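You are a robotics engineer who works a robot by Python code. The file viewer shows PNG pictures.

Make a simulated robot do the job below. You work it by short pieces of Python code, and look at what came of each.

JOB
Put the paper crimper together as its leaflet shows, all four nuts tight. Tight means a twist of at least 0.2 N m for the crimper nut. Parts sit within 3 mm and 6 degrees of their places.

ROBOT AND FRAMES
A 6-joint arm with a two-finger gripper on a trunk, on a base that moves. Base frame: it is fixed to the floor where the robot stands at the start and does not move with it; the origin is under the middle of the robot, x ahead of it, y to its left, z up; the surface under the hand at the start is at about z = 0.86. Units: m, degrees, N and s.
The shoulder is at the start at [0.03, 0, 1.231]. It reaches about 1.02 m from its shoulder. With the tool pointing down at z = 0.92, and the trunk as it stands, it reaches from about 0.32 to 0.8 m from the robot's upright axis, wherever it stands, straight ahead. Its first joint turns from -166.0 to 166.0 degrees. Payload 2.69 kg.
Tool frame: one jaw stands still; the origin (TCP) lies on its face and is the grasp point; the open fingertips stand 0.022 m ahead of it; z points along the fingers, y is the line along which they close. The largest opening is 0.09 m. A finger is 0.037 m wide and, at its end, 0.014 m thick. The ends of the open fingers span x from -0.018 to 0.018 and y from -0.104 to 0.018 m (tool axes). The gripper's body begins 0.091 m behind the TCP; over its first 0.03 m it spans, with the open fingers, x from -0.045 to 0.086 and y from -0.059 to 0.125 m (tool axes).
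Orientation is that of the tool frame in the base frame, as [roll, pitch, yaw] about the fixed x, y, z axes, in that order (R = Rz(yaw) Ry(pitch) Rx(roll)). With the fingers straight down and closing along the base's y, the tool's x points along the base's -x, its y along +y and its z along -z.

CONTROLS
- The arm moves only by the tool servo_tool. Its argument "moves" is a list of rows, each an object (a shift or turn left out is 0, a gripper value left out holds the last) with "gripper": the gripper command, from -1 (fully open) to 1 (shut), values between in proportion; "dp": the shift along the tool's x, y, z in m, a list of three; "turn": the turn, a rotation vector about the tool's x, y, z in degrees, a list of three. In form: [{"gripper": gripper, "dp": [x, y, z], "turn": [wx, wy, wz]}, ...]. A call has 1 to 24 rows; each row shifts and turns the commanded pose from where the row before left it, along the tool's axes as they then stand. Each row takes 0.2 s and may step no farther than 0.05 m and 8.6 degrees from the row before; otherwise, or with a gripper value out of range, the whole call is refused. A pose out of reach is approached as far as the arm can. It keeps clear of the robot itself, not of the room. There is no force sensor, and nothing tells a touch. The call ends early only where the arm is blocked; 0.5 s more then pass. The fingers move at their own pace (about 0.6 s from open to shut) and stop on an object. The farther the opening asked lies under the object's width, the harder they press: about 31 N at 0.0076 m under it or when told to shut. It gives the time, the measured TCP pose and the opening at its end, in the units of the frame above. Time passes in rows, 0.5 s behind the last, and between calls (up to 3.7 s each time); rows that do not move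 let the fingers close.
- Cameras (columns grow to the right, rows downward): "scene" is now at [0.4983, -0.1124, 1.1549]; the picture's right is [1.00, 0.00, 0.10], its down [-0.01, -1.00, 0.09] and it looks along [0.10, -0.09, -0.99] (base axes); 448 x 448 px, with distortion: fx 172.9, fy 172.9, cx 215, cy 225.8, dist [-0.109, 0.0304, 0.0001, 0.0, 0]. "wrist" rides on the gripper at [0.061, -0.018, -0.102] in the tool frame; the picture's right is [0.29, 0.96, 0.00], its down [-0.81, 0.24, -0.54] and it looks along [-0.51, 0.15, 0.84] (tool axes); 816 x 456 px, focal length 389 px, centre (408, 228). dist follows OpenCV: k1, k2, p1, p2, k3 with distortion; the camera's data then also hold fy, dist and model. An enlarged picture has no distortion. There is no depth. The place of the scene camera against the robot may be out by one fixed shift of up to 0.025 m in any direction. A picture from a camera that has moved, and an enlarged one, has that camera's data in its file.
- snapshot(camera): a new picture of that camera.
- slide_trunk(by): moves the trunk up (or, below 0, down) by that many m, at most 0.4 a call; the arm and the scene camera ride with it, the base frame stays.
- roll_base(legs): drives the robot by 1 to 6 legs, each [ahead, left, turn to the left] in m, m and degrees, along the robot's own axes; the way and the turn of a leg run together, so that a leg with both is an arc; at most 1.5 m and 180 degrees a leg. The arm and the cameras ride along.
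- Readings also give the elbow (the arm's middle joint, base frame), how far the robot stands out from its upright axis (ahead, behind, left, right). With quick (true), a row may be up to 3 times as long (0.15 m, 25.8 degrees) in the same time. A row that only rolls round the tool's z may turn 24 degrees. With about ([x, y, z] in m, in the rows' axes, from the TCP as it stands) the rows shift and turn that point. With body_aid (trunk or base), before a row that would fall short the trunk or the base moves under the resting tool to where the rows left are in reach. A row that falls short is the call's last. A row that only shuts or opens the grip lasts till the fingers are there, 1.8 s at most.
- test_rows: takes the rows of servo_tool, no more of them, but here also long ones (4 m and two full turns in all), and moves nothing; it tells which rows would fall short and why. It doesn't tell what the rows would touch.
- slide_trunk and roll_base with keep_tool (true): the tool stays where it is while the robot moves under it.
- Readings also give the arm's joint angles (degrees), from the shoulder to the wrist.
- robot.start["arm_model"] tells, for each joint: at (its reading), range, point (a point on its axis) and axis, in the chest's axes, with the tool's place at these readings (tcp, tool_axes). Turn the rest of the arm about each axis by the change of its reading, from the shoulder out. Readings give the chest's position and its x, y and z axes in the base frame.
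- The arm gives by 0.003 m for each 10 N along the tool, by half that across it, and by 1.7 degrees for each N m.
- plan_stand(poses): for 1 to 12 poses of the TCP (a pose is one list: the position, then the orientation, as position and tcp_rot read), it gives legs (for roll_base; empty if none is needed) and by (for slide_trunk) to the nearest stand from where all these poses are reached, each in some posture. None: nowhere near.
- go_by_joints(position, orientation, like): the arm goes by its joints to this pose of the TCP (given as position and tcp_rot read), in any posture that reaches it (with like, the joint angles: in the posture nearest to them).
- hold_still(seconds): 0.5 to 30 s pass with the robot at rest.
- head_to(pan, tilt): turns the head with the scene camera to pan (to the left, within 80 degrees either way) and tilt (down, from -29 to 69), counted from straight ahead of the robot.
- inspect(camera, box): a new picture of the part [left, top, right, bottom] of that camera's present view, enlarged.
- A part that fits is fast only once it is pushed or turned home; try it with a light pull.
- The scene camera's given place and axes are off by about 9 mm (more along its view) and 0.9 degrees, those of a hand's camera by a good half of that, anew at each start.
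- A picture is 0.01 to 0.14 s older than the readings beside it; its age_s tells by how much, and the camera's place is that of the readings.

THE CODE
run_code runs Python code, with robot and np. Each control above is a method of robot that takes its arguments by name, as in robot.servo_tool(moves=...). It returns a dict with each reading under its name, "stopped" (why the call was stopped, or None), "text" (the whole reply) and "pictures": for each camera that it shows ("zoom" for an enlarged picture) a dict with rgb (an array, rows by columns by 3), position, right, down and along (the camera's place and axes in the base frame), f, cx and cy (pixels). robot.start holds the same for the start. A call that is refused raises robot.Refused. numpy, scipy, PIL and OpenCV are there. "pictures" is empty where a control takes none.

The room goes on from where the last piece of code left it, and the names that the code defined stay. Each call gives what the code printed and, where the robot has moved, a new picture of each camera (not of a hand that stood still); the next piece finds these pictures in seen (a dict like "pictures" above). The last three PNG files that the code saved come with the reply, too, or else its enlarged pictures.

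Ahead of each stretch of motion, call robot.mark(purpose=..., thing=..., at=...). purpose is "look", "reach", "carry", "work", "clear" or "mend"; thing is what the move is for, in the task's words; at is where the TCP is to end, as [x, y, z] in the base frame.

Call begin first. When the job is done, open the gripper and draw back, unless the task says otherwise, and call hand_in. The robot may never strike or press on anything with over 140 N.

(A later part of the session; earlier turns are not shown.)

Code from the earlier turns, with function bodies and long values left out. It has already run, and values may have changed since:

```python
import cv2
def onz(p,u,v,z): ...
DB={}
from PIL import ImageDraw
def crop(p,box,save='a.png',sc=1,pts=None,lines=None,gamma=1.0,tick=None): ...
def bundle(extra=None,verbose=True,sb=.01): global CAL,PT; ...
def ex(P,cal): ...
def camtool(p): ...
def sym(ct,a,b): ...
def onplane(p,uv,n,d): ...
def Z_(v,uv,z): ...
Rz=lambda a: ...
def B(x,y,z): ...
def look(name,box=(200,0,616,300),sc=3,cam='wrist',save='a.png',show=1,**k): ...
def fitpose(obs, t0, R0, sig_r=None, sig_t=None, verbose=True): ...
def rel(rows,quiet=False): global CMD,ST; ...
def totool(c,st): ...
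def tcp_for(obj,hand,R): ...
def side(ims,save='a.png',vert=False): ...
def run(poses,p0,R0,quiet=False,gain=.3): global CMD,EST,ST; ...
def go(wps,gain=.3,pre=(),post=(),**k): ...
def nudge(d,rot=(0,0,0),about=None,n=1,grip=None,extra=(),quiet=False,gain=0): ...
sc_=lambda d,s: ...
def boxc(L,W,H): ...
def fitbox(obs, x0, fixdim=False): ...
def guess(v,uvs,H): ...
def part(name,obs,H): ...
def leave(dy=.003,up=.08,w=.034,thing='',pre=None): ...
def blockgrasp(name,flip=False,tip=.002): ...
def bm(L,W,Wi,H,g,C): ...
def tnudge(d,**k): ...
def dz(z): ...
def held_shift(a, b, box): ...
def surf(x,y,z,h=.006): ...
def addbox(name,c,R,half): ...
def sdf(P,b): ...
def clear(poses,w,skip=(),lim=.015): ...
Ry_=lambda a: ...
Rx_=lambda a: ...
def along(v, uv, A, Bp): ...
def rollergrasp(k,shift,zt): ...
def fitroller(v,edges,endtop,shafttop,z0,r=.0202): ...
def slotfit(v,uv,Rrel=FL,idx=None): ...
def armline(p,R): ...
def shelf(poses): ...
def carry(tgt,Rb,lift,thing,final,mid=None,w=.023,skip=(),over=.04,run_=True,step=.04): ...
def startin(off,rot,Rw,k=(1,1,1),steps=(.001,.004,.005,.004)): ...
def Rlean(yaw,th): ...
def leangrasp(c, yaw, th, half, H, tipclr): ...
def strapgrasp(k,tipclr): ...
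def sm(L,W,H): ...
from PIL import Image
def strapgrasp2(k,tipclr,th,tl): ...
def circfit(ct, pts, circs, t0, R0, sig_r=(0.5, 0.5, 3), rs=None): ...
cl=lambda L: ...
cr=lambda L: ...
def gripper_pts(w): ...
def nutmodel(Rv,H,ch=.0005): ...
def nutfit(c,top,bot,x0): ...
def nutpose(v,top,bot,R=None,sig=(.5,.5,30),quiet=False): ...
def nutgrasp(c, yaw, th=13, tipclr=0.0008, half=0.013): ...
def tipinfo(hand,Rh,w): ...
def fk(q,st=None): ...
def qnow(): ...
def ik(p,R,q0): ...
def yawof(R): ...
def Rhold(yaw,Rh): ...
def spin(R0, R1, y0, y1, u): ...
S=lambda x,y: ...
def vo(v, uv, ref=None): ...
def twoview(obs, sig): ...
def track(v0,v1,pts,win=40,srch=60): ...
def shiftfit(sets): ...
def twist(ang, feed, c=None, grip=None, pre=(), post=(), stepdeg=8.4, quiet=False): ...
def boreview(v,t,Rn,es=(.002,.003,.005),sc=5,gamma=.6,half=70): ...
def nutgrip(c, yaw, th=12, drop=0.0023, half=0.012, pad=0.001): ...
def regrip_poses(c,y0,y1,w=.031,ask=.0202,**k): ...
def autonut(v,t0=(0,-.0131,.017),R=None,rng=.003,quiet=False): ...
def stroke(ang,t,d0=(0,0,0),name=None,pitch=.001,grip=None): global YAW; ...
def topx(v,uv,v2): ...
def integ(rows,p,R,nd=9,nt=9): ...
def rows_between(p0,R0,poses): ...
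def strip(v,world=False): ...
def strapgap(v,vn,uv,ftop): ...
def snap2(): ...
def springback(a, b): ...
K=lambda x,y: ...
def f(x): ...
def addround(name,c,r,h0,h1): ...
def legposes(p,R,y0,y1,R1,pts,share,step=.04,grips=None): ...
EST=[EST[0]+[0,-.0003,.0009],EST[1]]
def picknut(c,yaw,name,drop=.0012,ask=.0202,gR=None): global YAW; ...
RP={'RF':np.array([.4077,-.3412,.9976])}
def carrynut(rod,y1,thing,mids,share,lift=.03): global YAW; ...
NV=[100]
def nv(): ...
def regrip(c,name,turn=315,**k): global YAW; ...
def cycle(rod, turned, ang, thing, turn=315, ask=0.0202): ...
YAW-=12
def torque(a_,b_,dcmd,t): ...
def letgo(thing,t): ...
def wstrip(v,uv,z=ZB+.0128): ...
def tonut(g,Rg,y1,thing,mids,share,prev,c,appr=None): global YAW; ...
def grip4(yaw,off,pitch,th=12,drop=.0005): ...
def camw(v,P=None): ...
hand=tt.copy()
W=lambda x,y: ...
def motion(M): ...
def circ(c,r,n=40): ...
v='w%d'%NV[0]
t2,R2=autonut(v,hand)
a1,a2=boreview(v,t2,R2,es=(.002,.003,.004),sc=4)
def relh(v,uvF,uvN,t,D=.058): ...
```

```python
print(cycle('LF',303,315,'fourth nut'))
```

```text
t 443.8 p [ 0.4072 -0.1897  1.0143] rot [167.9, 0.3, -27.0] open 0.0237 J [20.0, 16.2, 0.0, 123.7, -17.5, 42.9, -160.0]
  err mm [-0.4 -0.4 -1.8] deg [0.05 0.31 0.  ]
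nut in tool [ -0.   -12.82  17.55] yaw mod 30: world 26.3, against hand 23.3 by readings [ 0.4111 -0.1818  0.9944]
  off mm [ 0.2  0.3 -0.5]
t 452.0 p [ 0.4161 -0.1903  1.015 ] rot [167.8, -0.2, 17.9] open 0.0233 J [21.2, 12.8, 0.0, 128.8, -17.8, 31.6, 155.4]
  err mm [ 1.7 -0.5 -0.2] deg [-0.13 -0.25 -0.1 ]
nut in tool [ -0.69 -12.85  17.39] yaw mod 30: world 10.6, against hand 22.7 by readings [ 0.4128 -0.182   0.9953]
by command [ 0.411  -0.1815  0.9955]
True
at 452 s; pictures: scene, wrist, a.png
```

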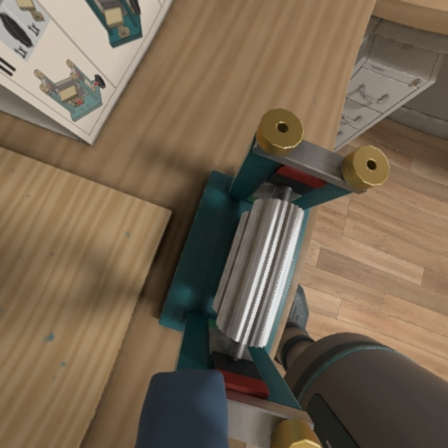

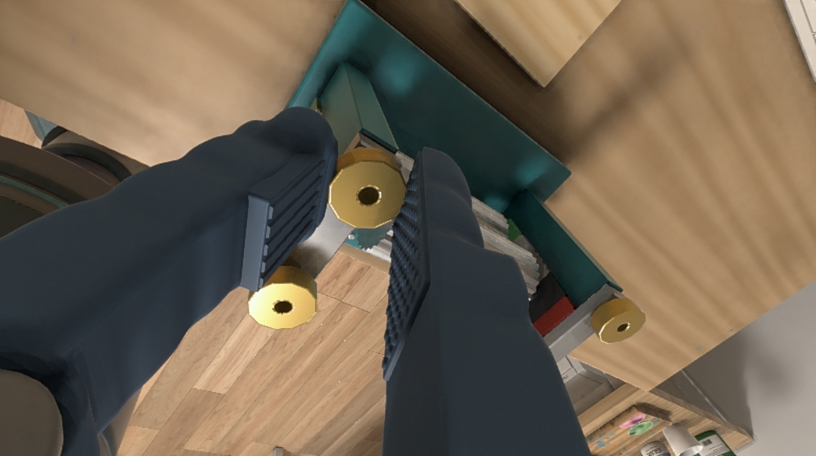

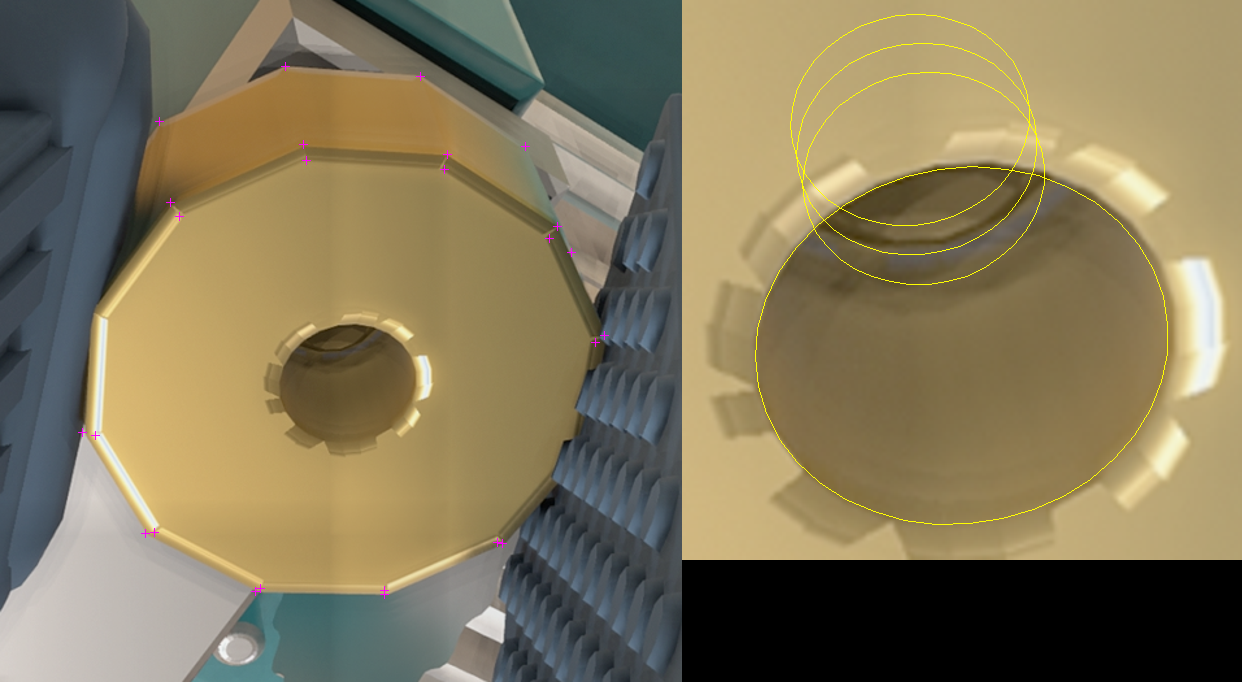

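```python
if cycle('LF',618,315,'fourth nut'): print(cycle('LF',933,315,'fourth nut'))
```

```text
t 457.7 p [ 0.4078 -0.1901  1.0147] rot [168.4, 0.3, -27.0] open 0.0237 J [20.2, 16.3, 0.0, 123.6, -17.1, 43.0, -160.3]
  err mm [ 0.2 -0.8 -0.5] deg [ 0.49  0.09 -0.  ]
nut in tool [  0.25 -12.81  17.93] yaw mod 30: world 11.6, against hand 8.5 by readings [ 0.412  -0.1822  0.9946]
  off mm [-0.   0.5 -0.1]
t 466.0 p [ 0.415  -0.1908  1.0153] rot [168.0, -0.2, 17.8] open 0.0233 J [21.3, 12.8, 0.0, 128.9, -17.8, 31.4, 155.6]
  err mm [ 0.7 -0.8  1. ] deg [ 0.06 -0.19 -0.2 ]
nut in tool [ -0.6  -12.84  17.58] yaw mod 30: world 26.4, against hand 8.6 by readings [ 0.4118 -0.1825  0.9954]
by command [ 0.411  -0.1817  0.9944]
t 471.5 p [ 0.4052 -0.1895  1.0127] rot [167.9, 0.4, -26.8] open 0.0235 J [20.0, 16.4, 0.0, 123.7, -17.5, 43.0, -160.1]
  err mm [-2.4 -0.2 -1.6] deg [0.09 0.4  0.2 ]
nut in tool [  1.09 -12.82  17.67] yaw mod 30: world 24.6, against hand 21.4 by readings [ 0.41   -0.182   0.9927]
  off mm [-0.8  0.9 -0.3]
t 479.8 p [ 0.414  -0.1901  1.0137] rot [168.2, 0.2, 17.8] open 0.0233 J [21.3, 13.2, 0.0, 128.6, -17.7, 31.9, 155.3]
  err mm [-0.3  0.5  0.3] deg [ 0.13  0.25 -0.2 ]
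nut in tool [  0.99 -12.8   17.2 ] yaw mod 30: world 10.3, against hand 22.4 by readings [ 0.4121 -0.1812  0.9942]
by command [ 0.4125 -0.1818  0.9939]
True
at 480 s; pictures: scene, wrist, a.png
```

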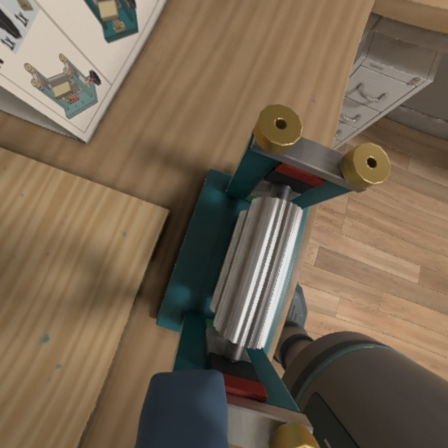

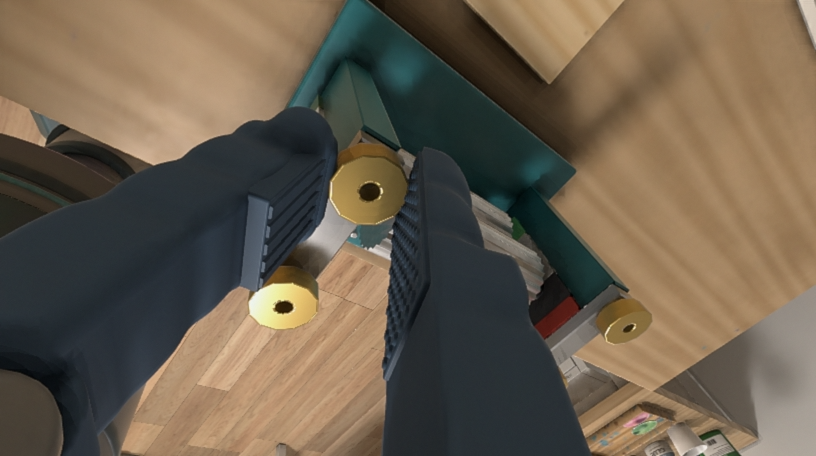

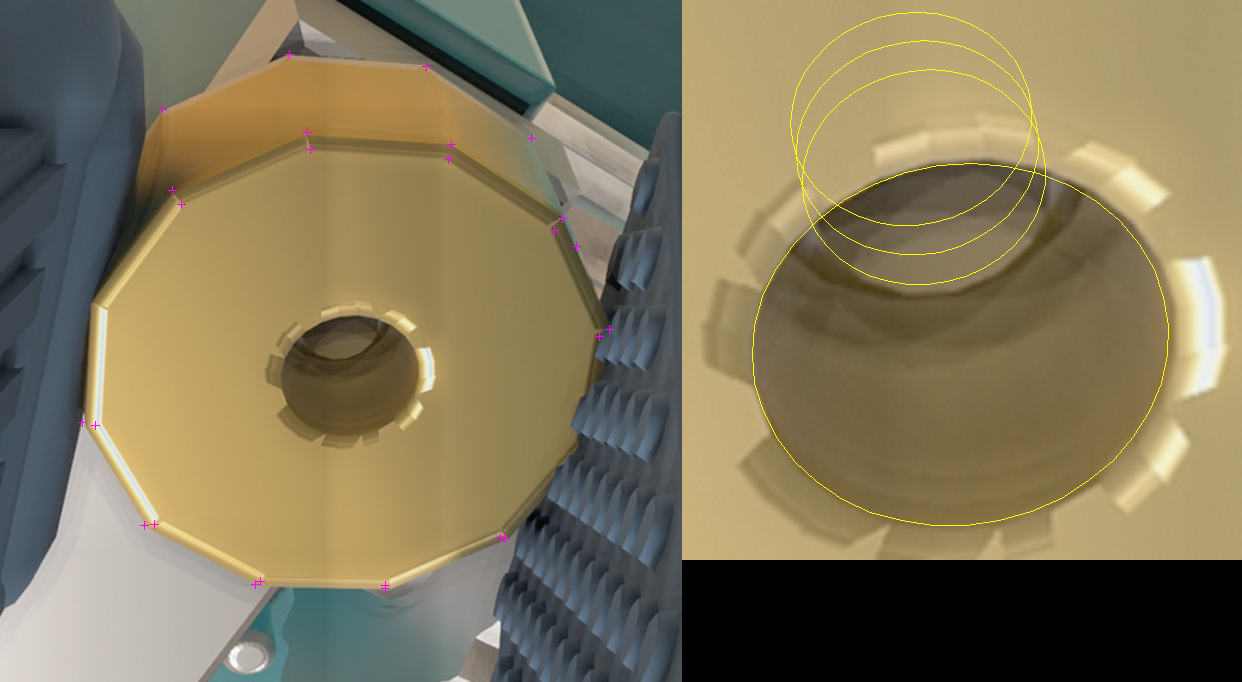

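```python
print(cycle('LF',1248,272,'fourth nut',ask=0))
```

```text
t 485.5 p [ 0.4071 -0.1895  1.0124] rot [167.9, 0.3, -26.9] open 0.0233 J [19.9, 16.5, 0.0, 123.6, -17.8, 43.0, -159.6]
  err mm [-0.5 -0.2 -1. ] deg [0.05 0.31 0.1 ]
nut in tool [  0.03 -12.61  18.09] yaw mod 30: world 11.8, against hand 8.7 by readings [ 0.4109 -0.1819  0.9921]
  off mm [0.3 0.6 0. ]
t 492.8 p [ 0.4205 -0.1872  1.0133] rot [167.9, -0.1, 61.2] open 0.0228 J [25.4, 11.6, 0.0, 131.0, -1.2, 25.1, 94.4]
  err mm [ 1.5 -1.4  0.6] deg [ 0.04 -0.14  0.2 ]
nut in tool [  0.22 -12.57  17.49] yaw mod 30: world 10.6, against hand 9.4 by readings [ 0.4131 -0.1828  0.9936]
by command [ 0.4115 -0.1814  0.9929]
True
at 493 s; pictures: scene, wrist, a.png
```

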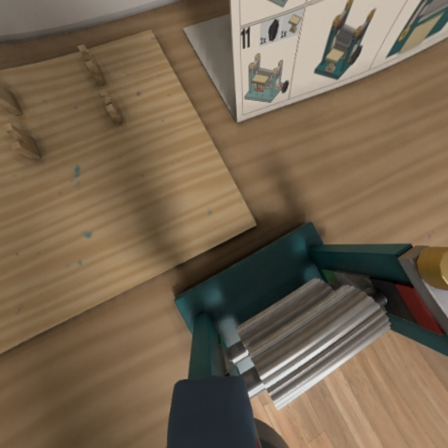

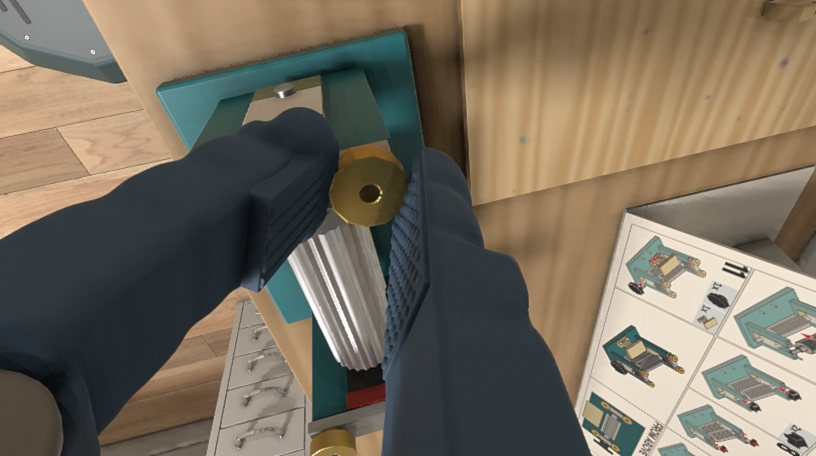

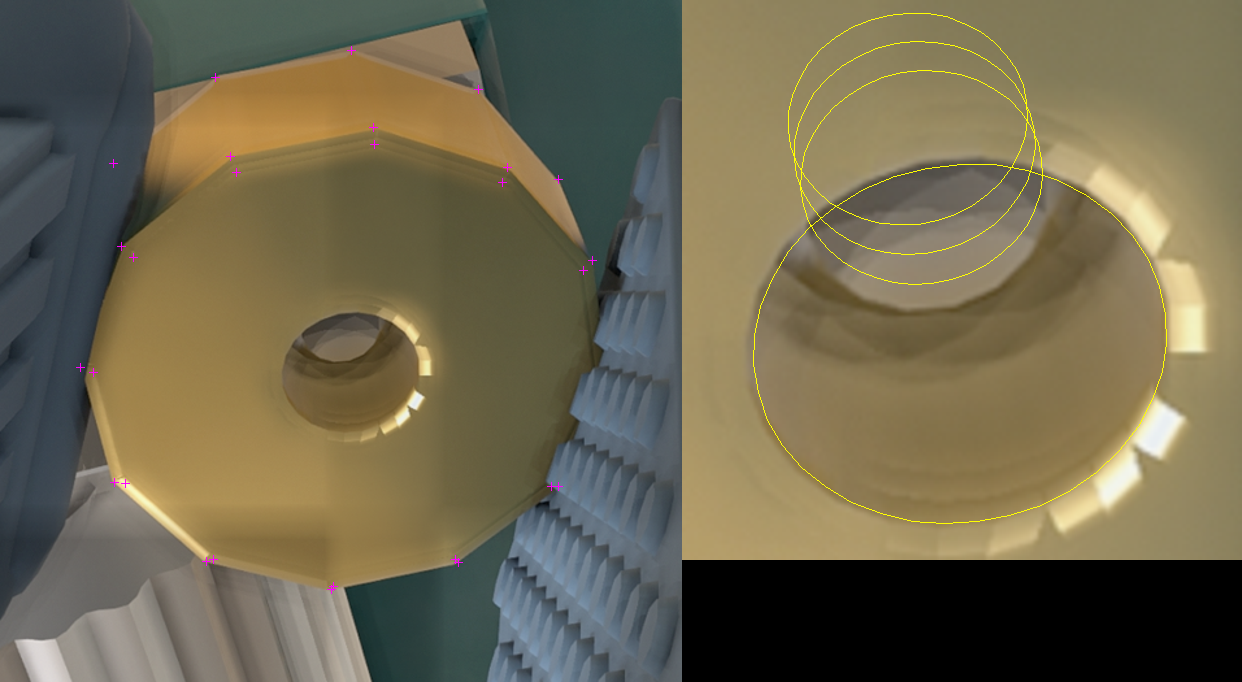

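```python
robot.mark(purpose='work',thing='fourth nut',at=EST[0].tolist())
r_=stroke(-35,np.array([.0002,-.01257,.0175]),(0,0,0),nv(),pitch=0)
```

```text
t 494.2 p [ 0.4163 -0.1909  1.013 ] rot [168.1, 0.1, 26.7] open 0.0228 J [21.9, 12.7, 0.0, 129.4, -16.2, 29.8, 144.8]
  err mm [ 1.2 -1.6  0.3] deg [0.05 0.13 0.7 ]
nut in tool [  0.45 -12.65  17.46] yaw mod 30: world 6.9, against hand 10.1 by readings [ 0.4127 -0.1829  0.9933]
by command [ 0.4117 -0.1813  0.993 ]
at 494 s; pictures: scene, wrist, a.png
```

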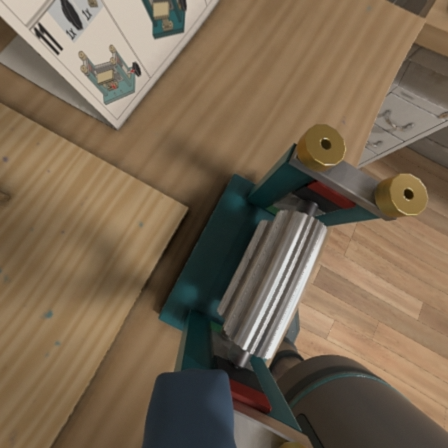

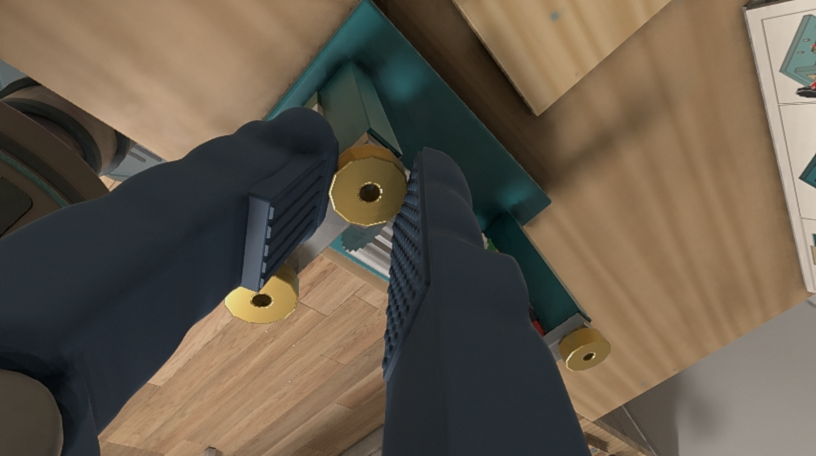

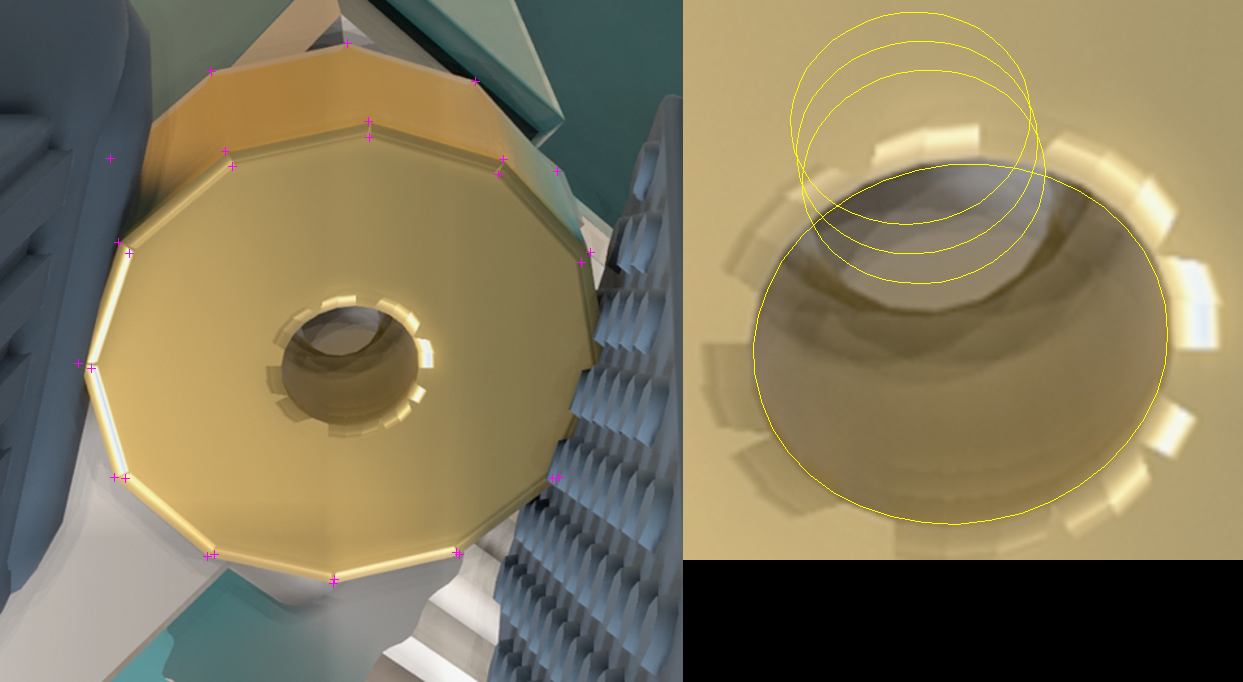

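```python
t4=np.array([.0004,-.0126,.0175])
r_=stroke(-10,t4,(0,0,0),nv(),pitch=0)
v=letgo('fourth nut',t4);print(v,YAW,EST[0])
addround('nutLF',(.4116,-.1813),.013,.9895,1.0026)
```

```text
t 494.9 p [ 0.4137 -0.1909  1.0113] rot [167.9, 0.1, 16.8] open 0.0234 J [21.1, 13.2, 0.0, 128.6, -18.2, 32.0, 157.1]
  err mm [ 0.  -1.1 -1.4] deg [-0.12  0.07  0.8 ]
nut in tool [  0.52 -12.72  17.47] yaw mod 30: world 28.4, against hand 11.6 by readings [ 0.4116 -0.1824  0.9916]
by command [ 0.4118 -0.1812  0.9929]
t 495.7 p [ 0.4121 -0.1927  1.0134] rot [168.1, 0.2, 16.1] open 0.0341 J [21.3, 13.4, 0.0, 128.6, -18.2, 32.0, 157.6]
  err mm [-2.  -1.5  0.7] deg [0.04 0.22 0.1 ]
347 turn deg [-0.005 -0.046 -0.784] shift mm [-2.93 -0.97  0.69] med res 0.24
force on hand [22.4 -3.2 -2.3] twist about TCP 0.46, on the nut 0.64 N m
nut in tool [  1.18 -13.22  17.55] yaw mod 30: world 27.7, against hand 11.6 by readings [ 0.4106 -0.1834  0.9935]
w144 -164 [ 0.4141 -0.1912  1.0127]
at 496 s; pictures: scene, wrist, a.png
```

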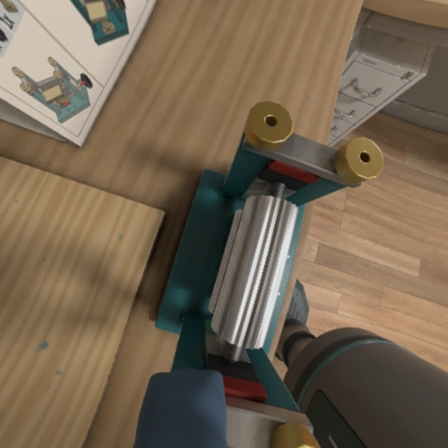

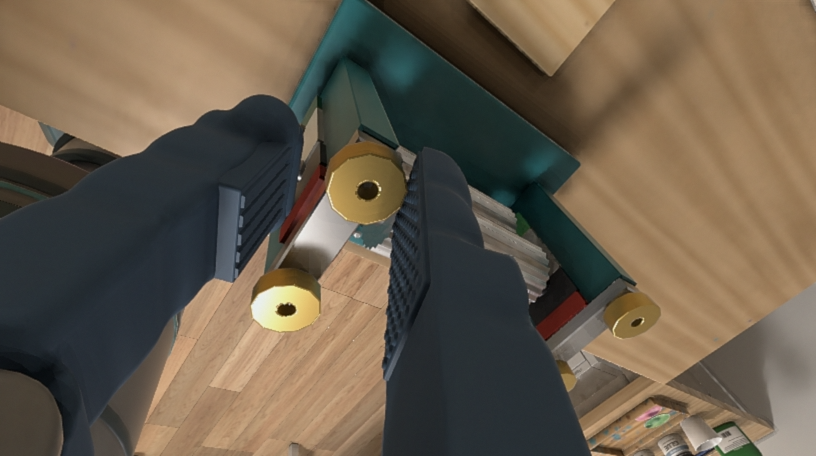

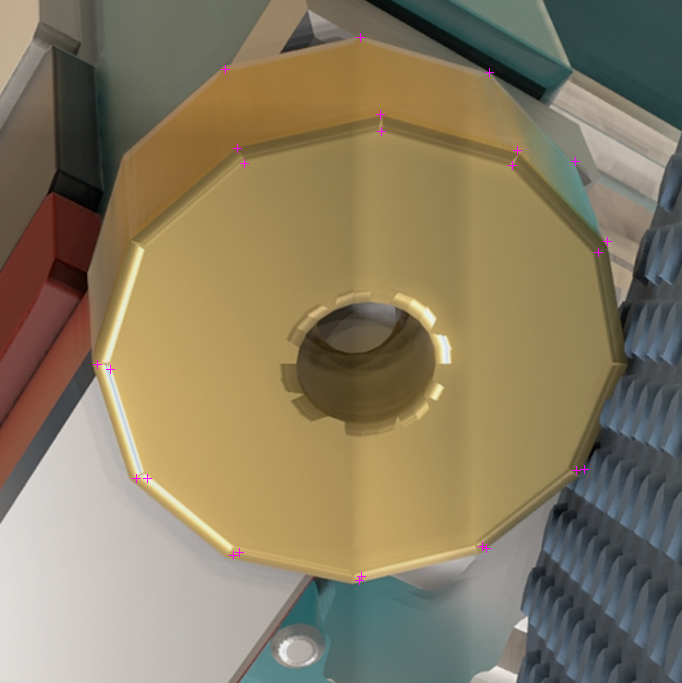

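```python
for k,f in (('w109l','a.png'),('s71','b.png')):
    h,w_=DB[k]['rgb'].shape[:2];print(k,h,w_);crop(k,[0,0,w_,h],f,min(1,1700/max(h,w_)))
look('s144l',box=(0,0,190,160),sc=6,cam='scene',save='c.png')
```

```text
w109l 1434 1374
s71 1302 1687
at 496 s; pictures: a.png, b.png, c.png
```

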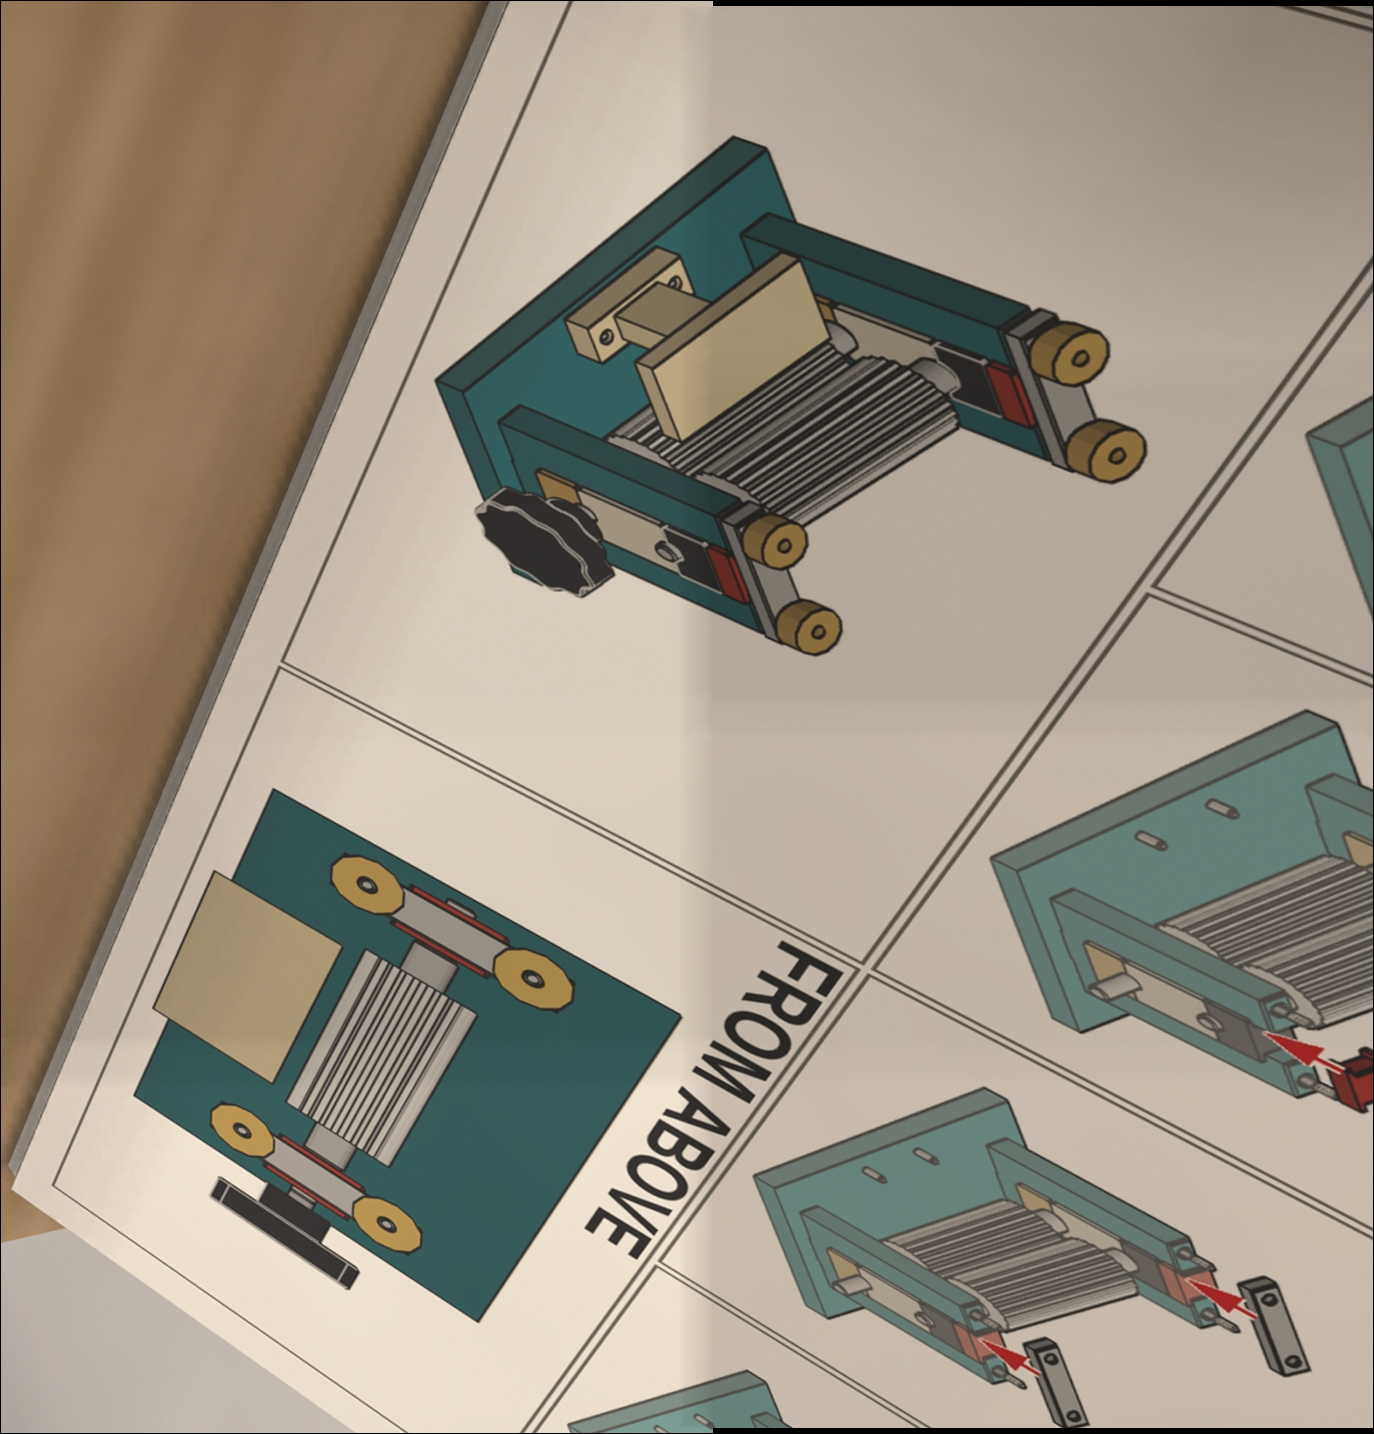

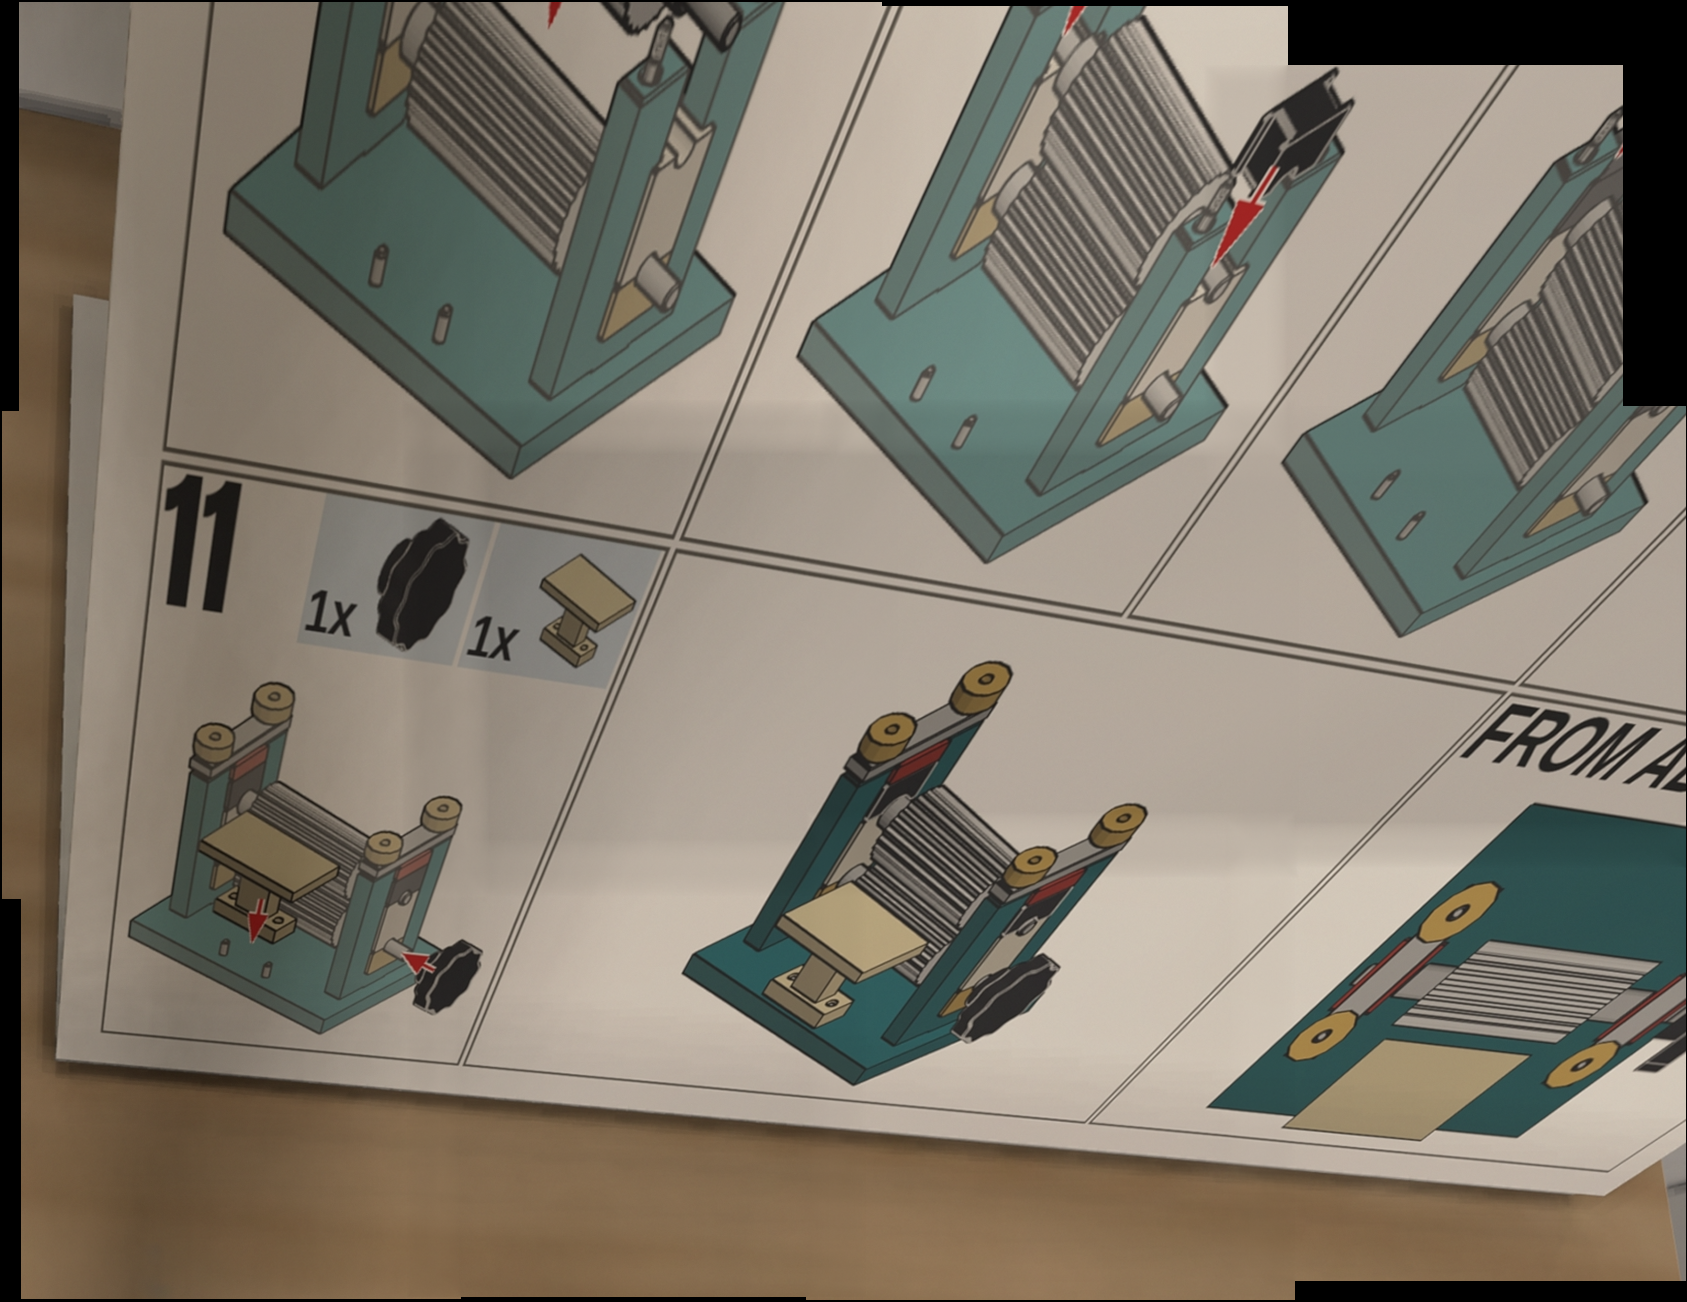

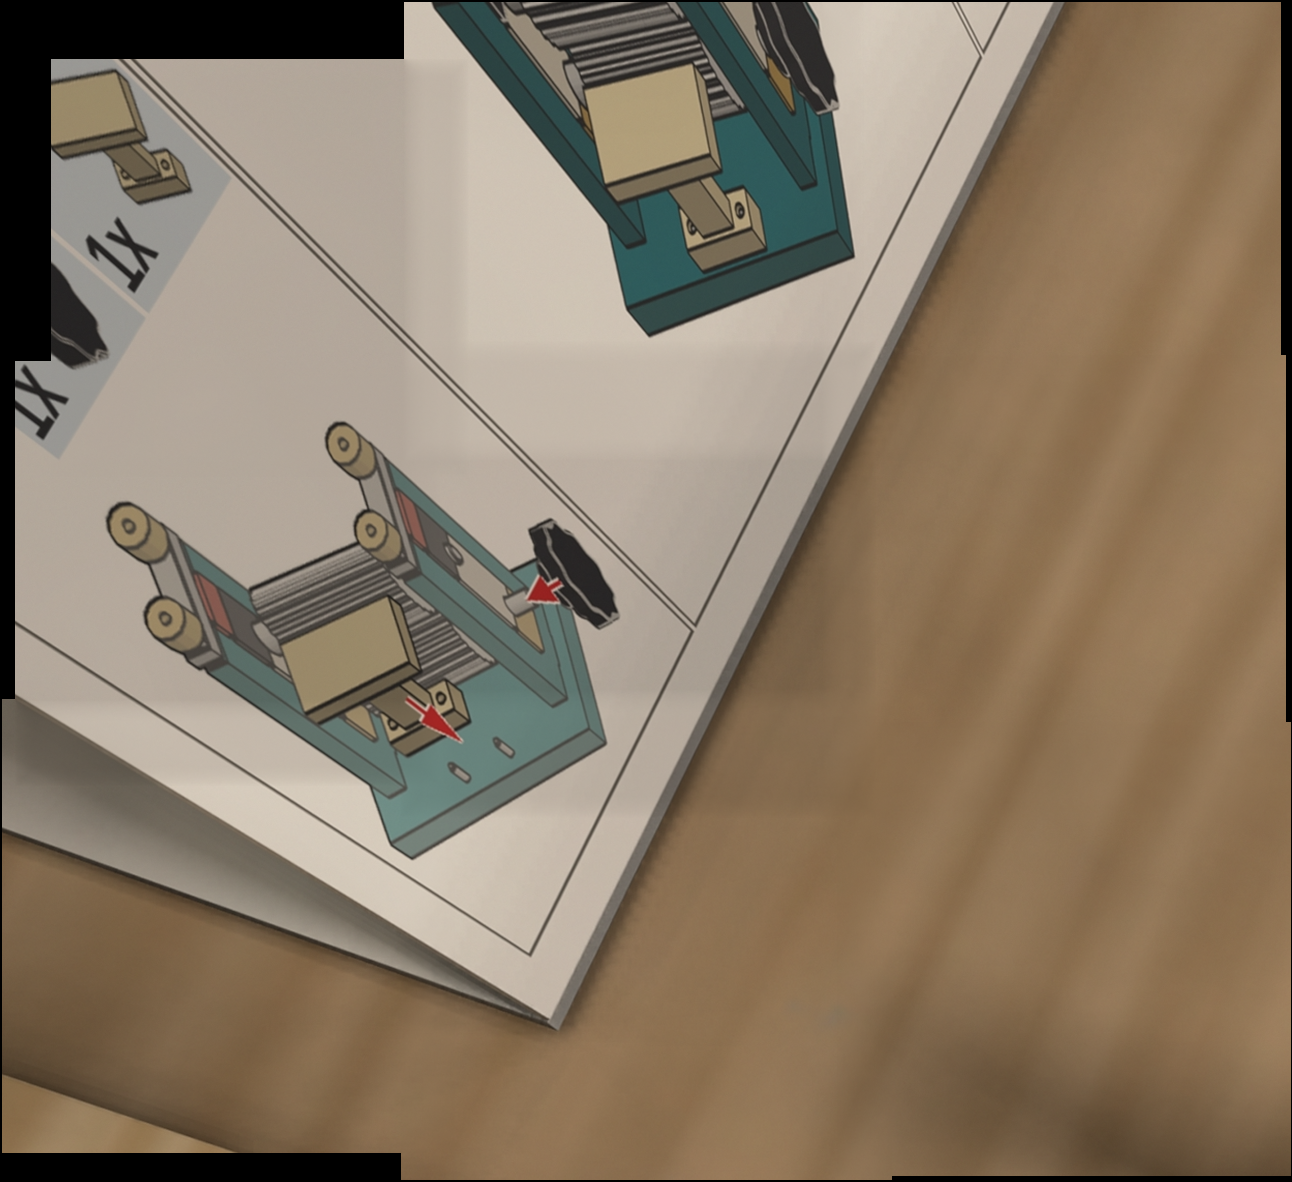

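```python
srcp=np.float32([(273,789),(681,1016),(479,1322),(134,1096)])  # near-left, far-left, far-right, near-right
S=6
def q_(x,y): return ((.14-y)*1000*S,(.085-x)*1000*S)
dst=np.float32([q_(-.07,.1),q_(.07,.1),q_(.07,-.1),q_(-.07,-.1)])
H=cv2.getPerspectiveTransform(srcp,dst)
im=cv2.warpPerspective(DB['w109l']['rgb'],H,(280*S,180*S),flags=cv2.INTER_CUBIC)
I=Image.fromarray(im);d_=ImageDraw.Draw(I)
for yy in range(-130,131,10):
    u=(140-yy)*S;d_.line([u,0,u,12],fill=(255,0,0));d_.text((u-8,14),str(yy),fill=(255,0,0))
for xx in range(-90,81,10):
    u=(85-xx)*S;d_.line([0,u,12,u],fill=(255,0,0));d_.text((14,u-5),str(xx),fill=(255,0,0))
I.save('a.png')
for k,f in (('w113t','b.png'),('s113t','c.png')):
    h,w_=DB[k]['rgb'].shape[:2];print(k,h,w_);crop(k,[0,0,w_,h],f,min(1,1300/max(h,w_)))
```

```text
w113t 1206 1482
s113t 1290 1155
at 496 s; pictures: a.png, b.png, c.png
```

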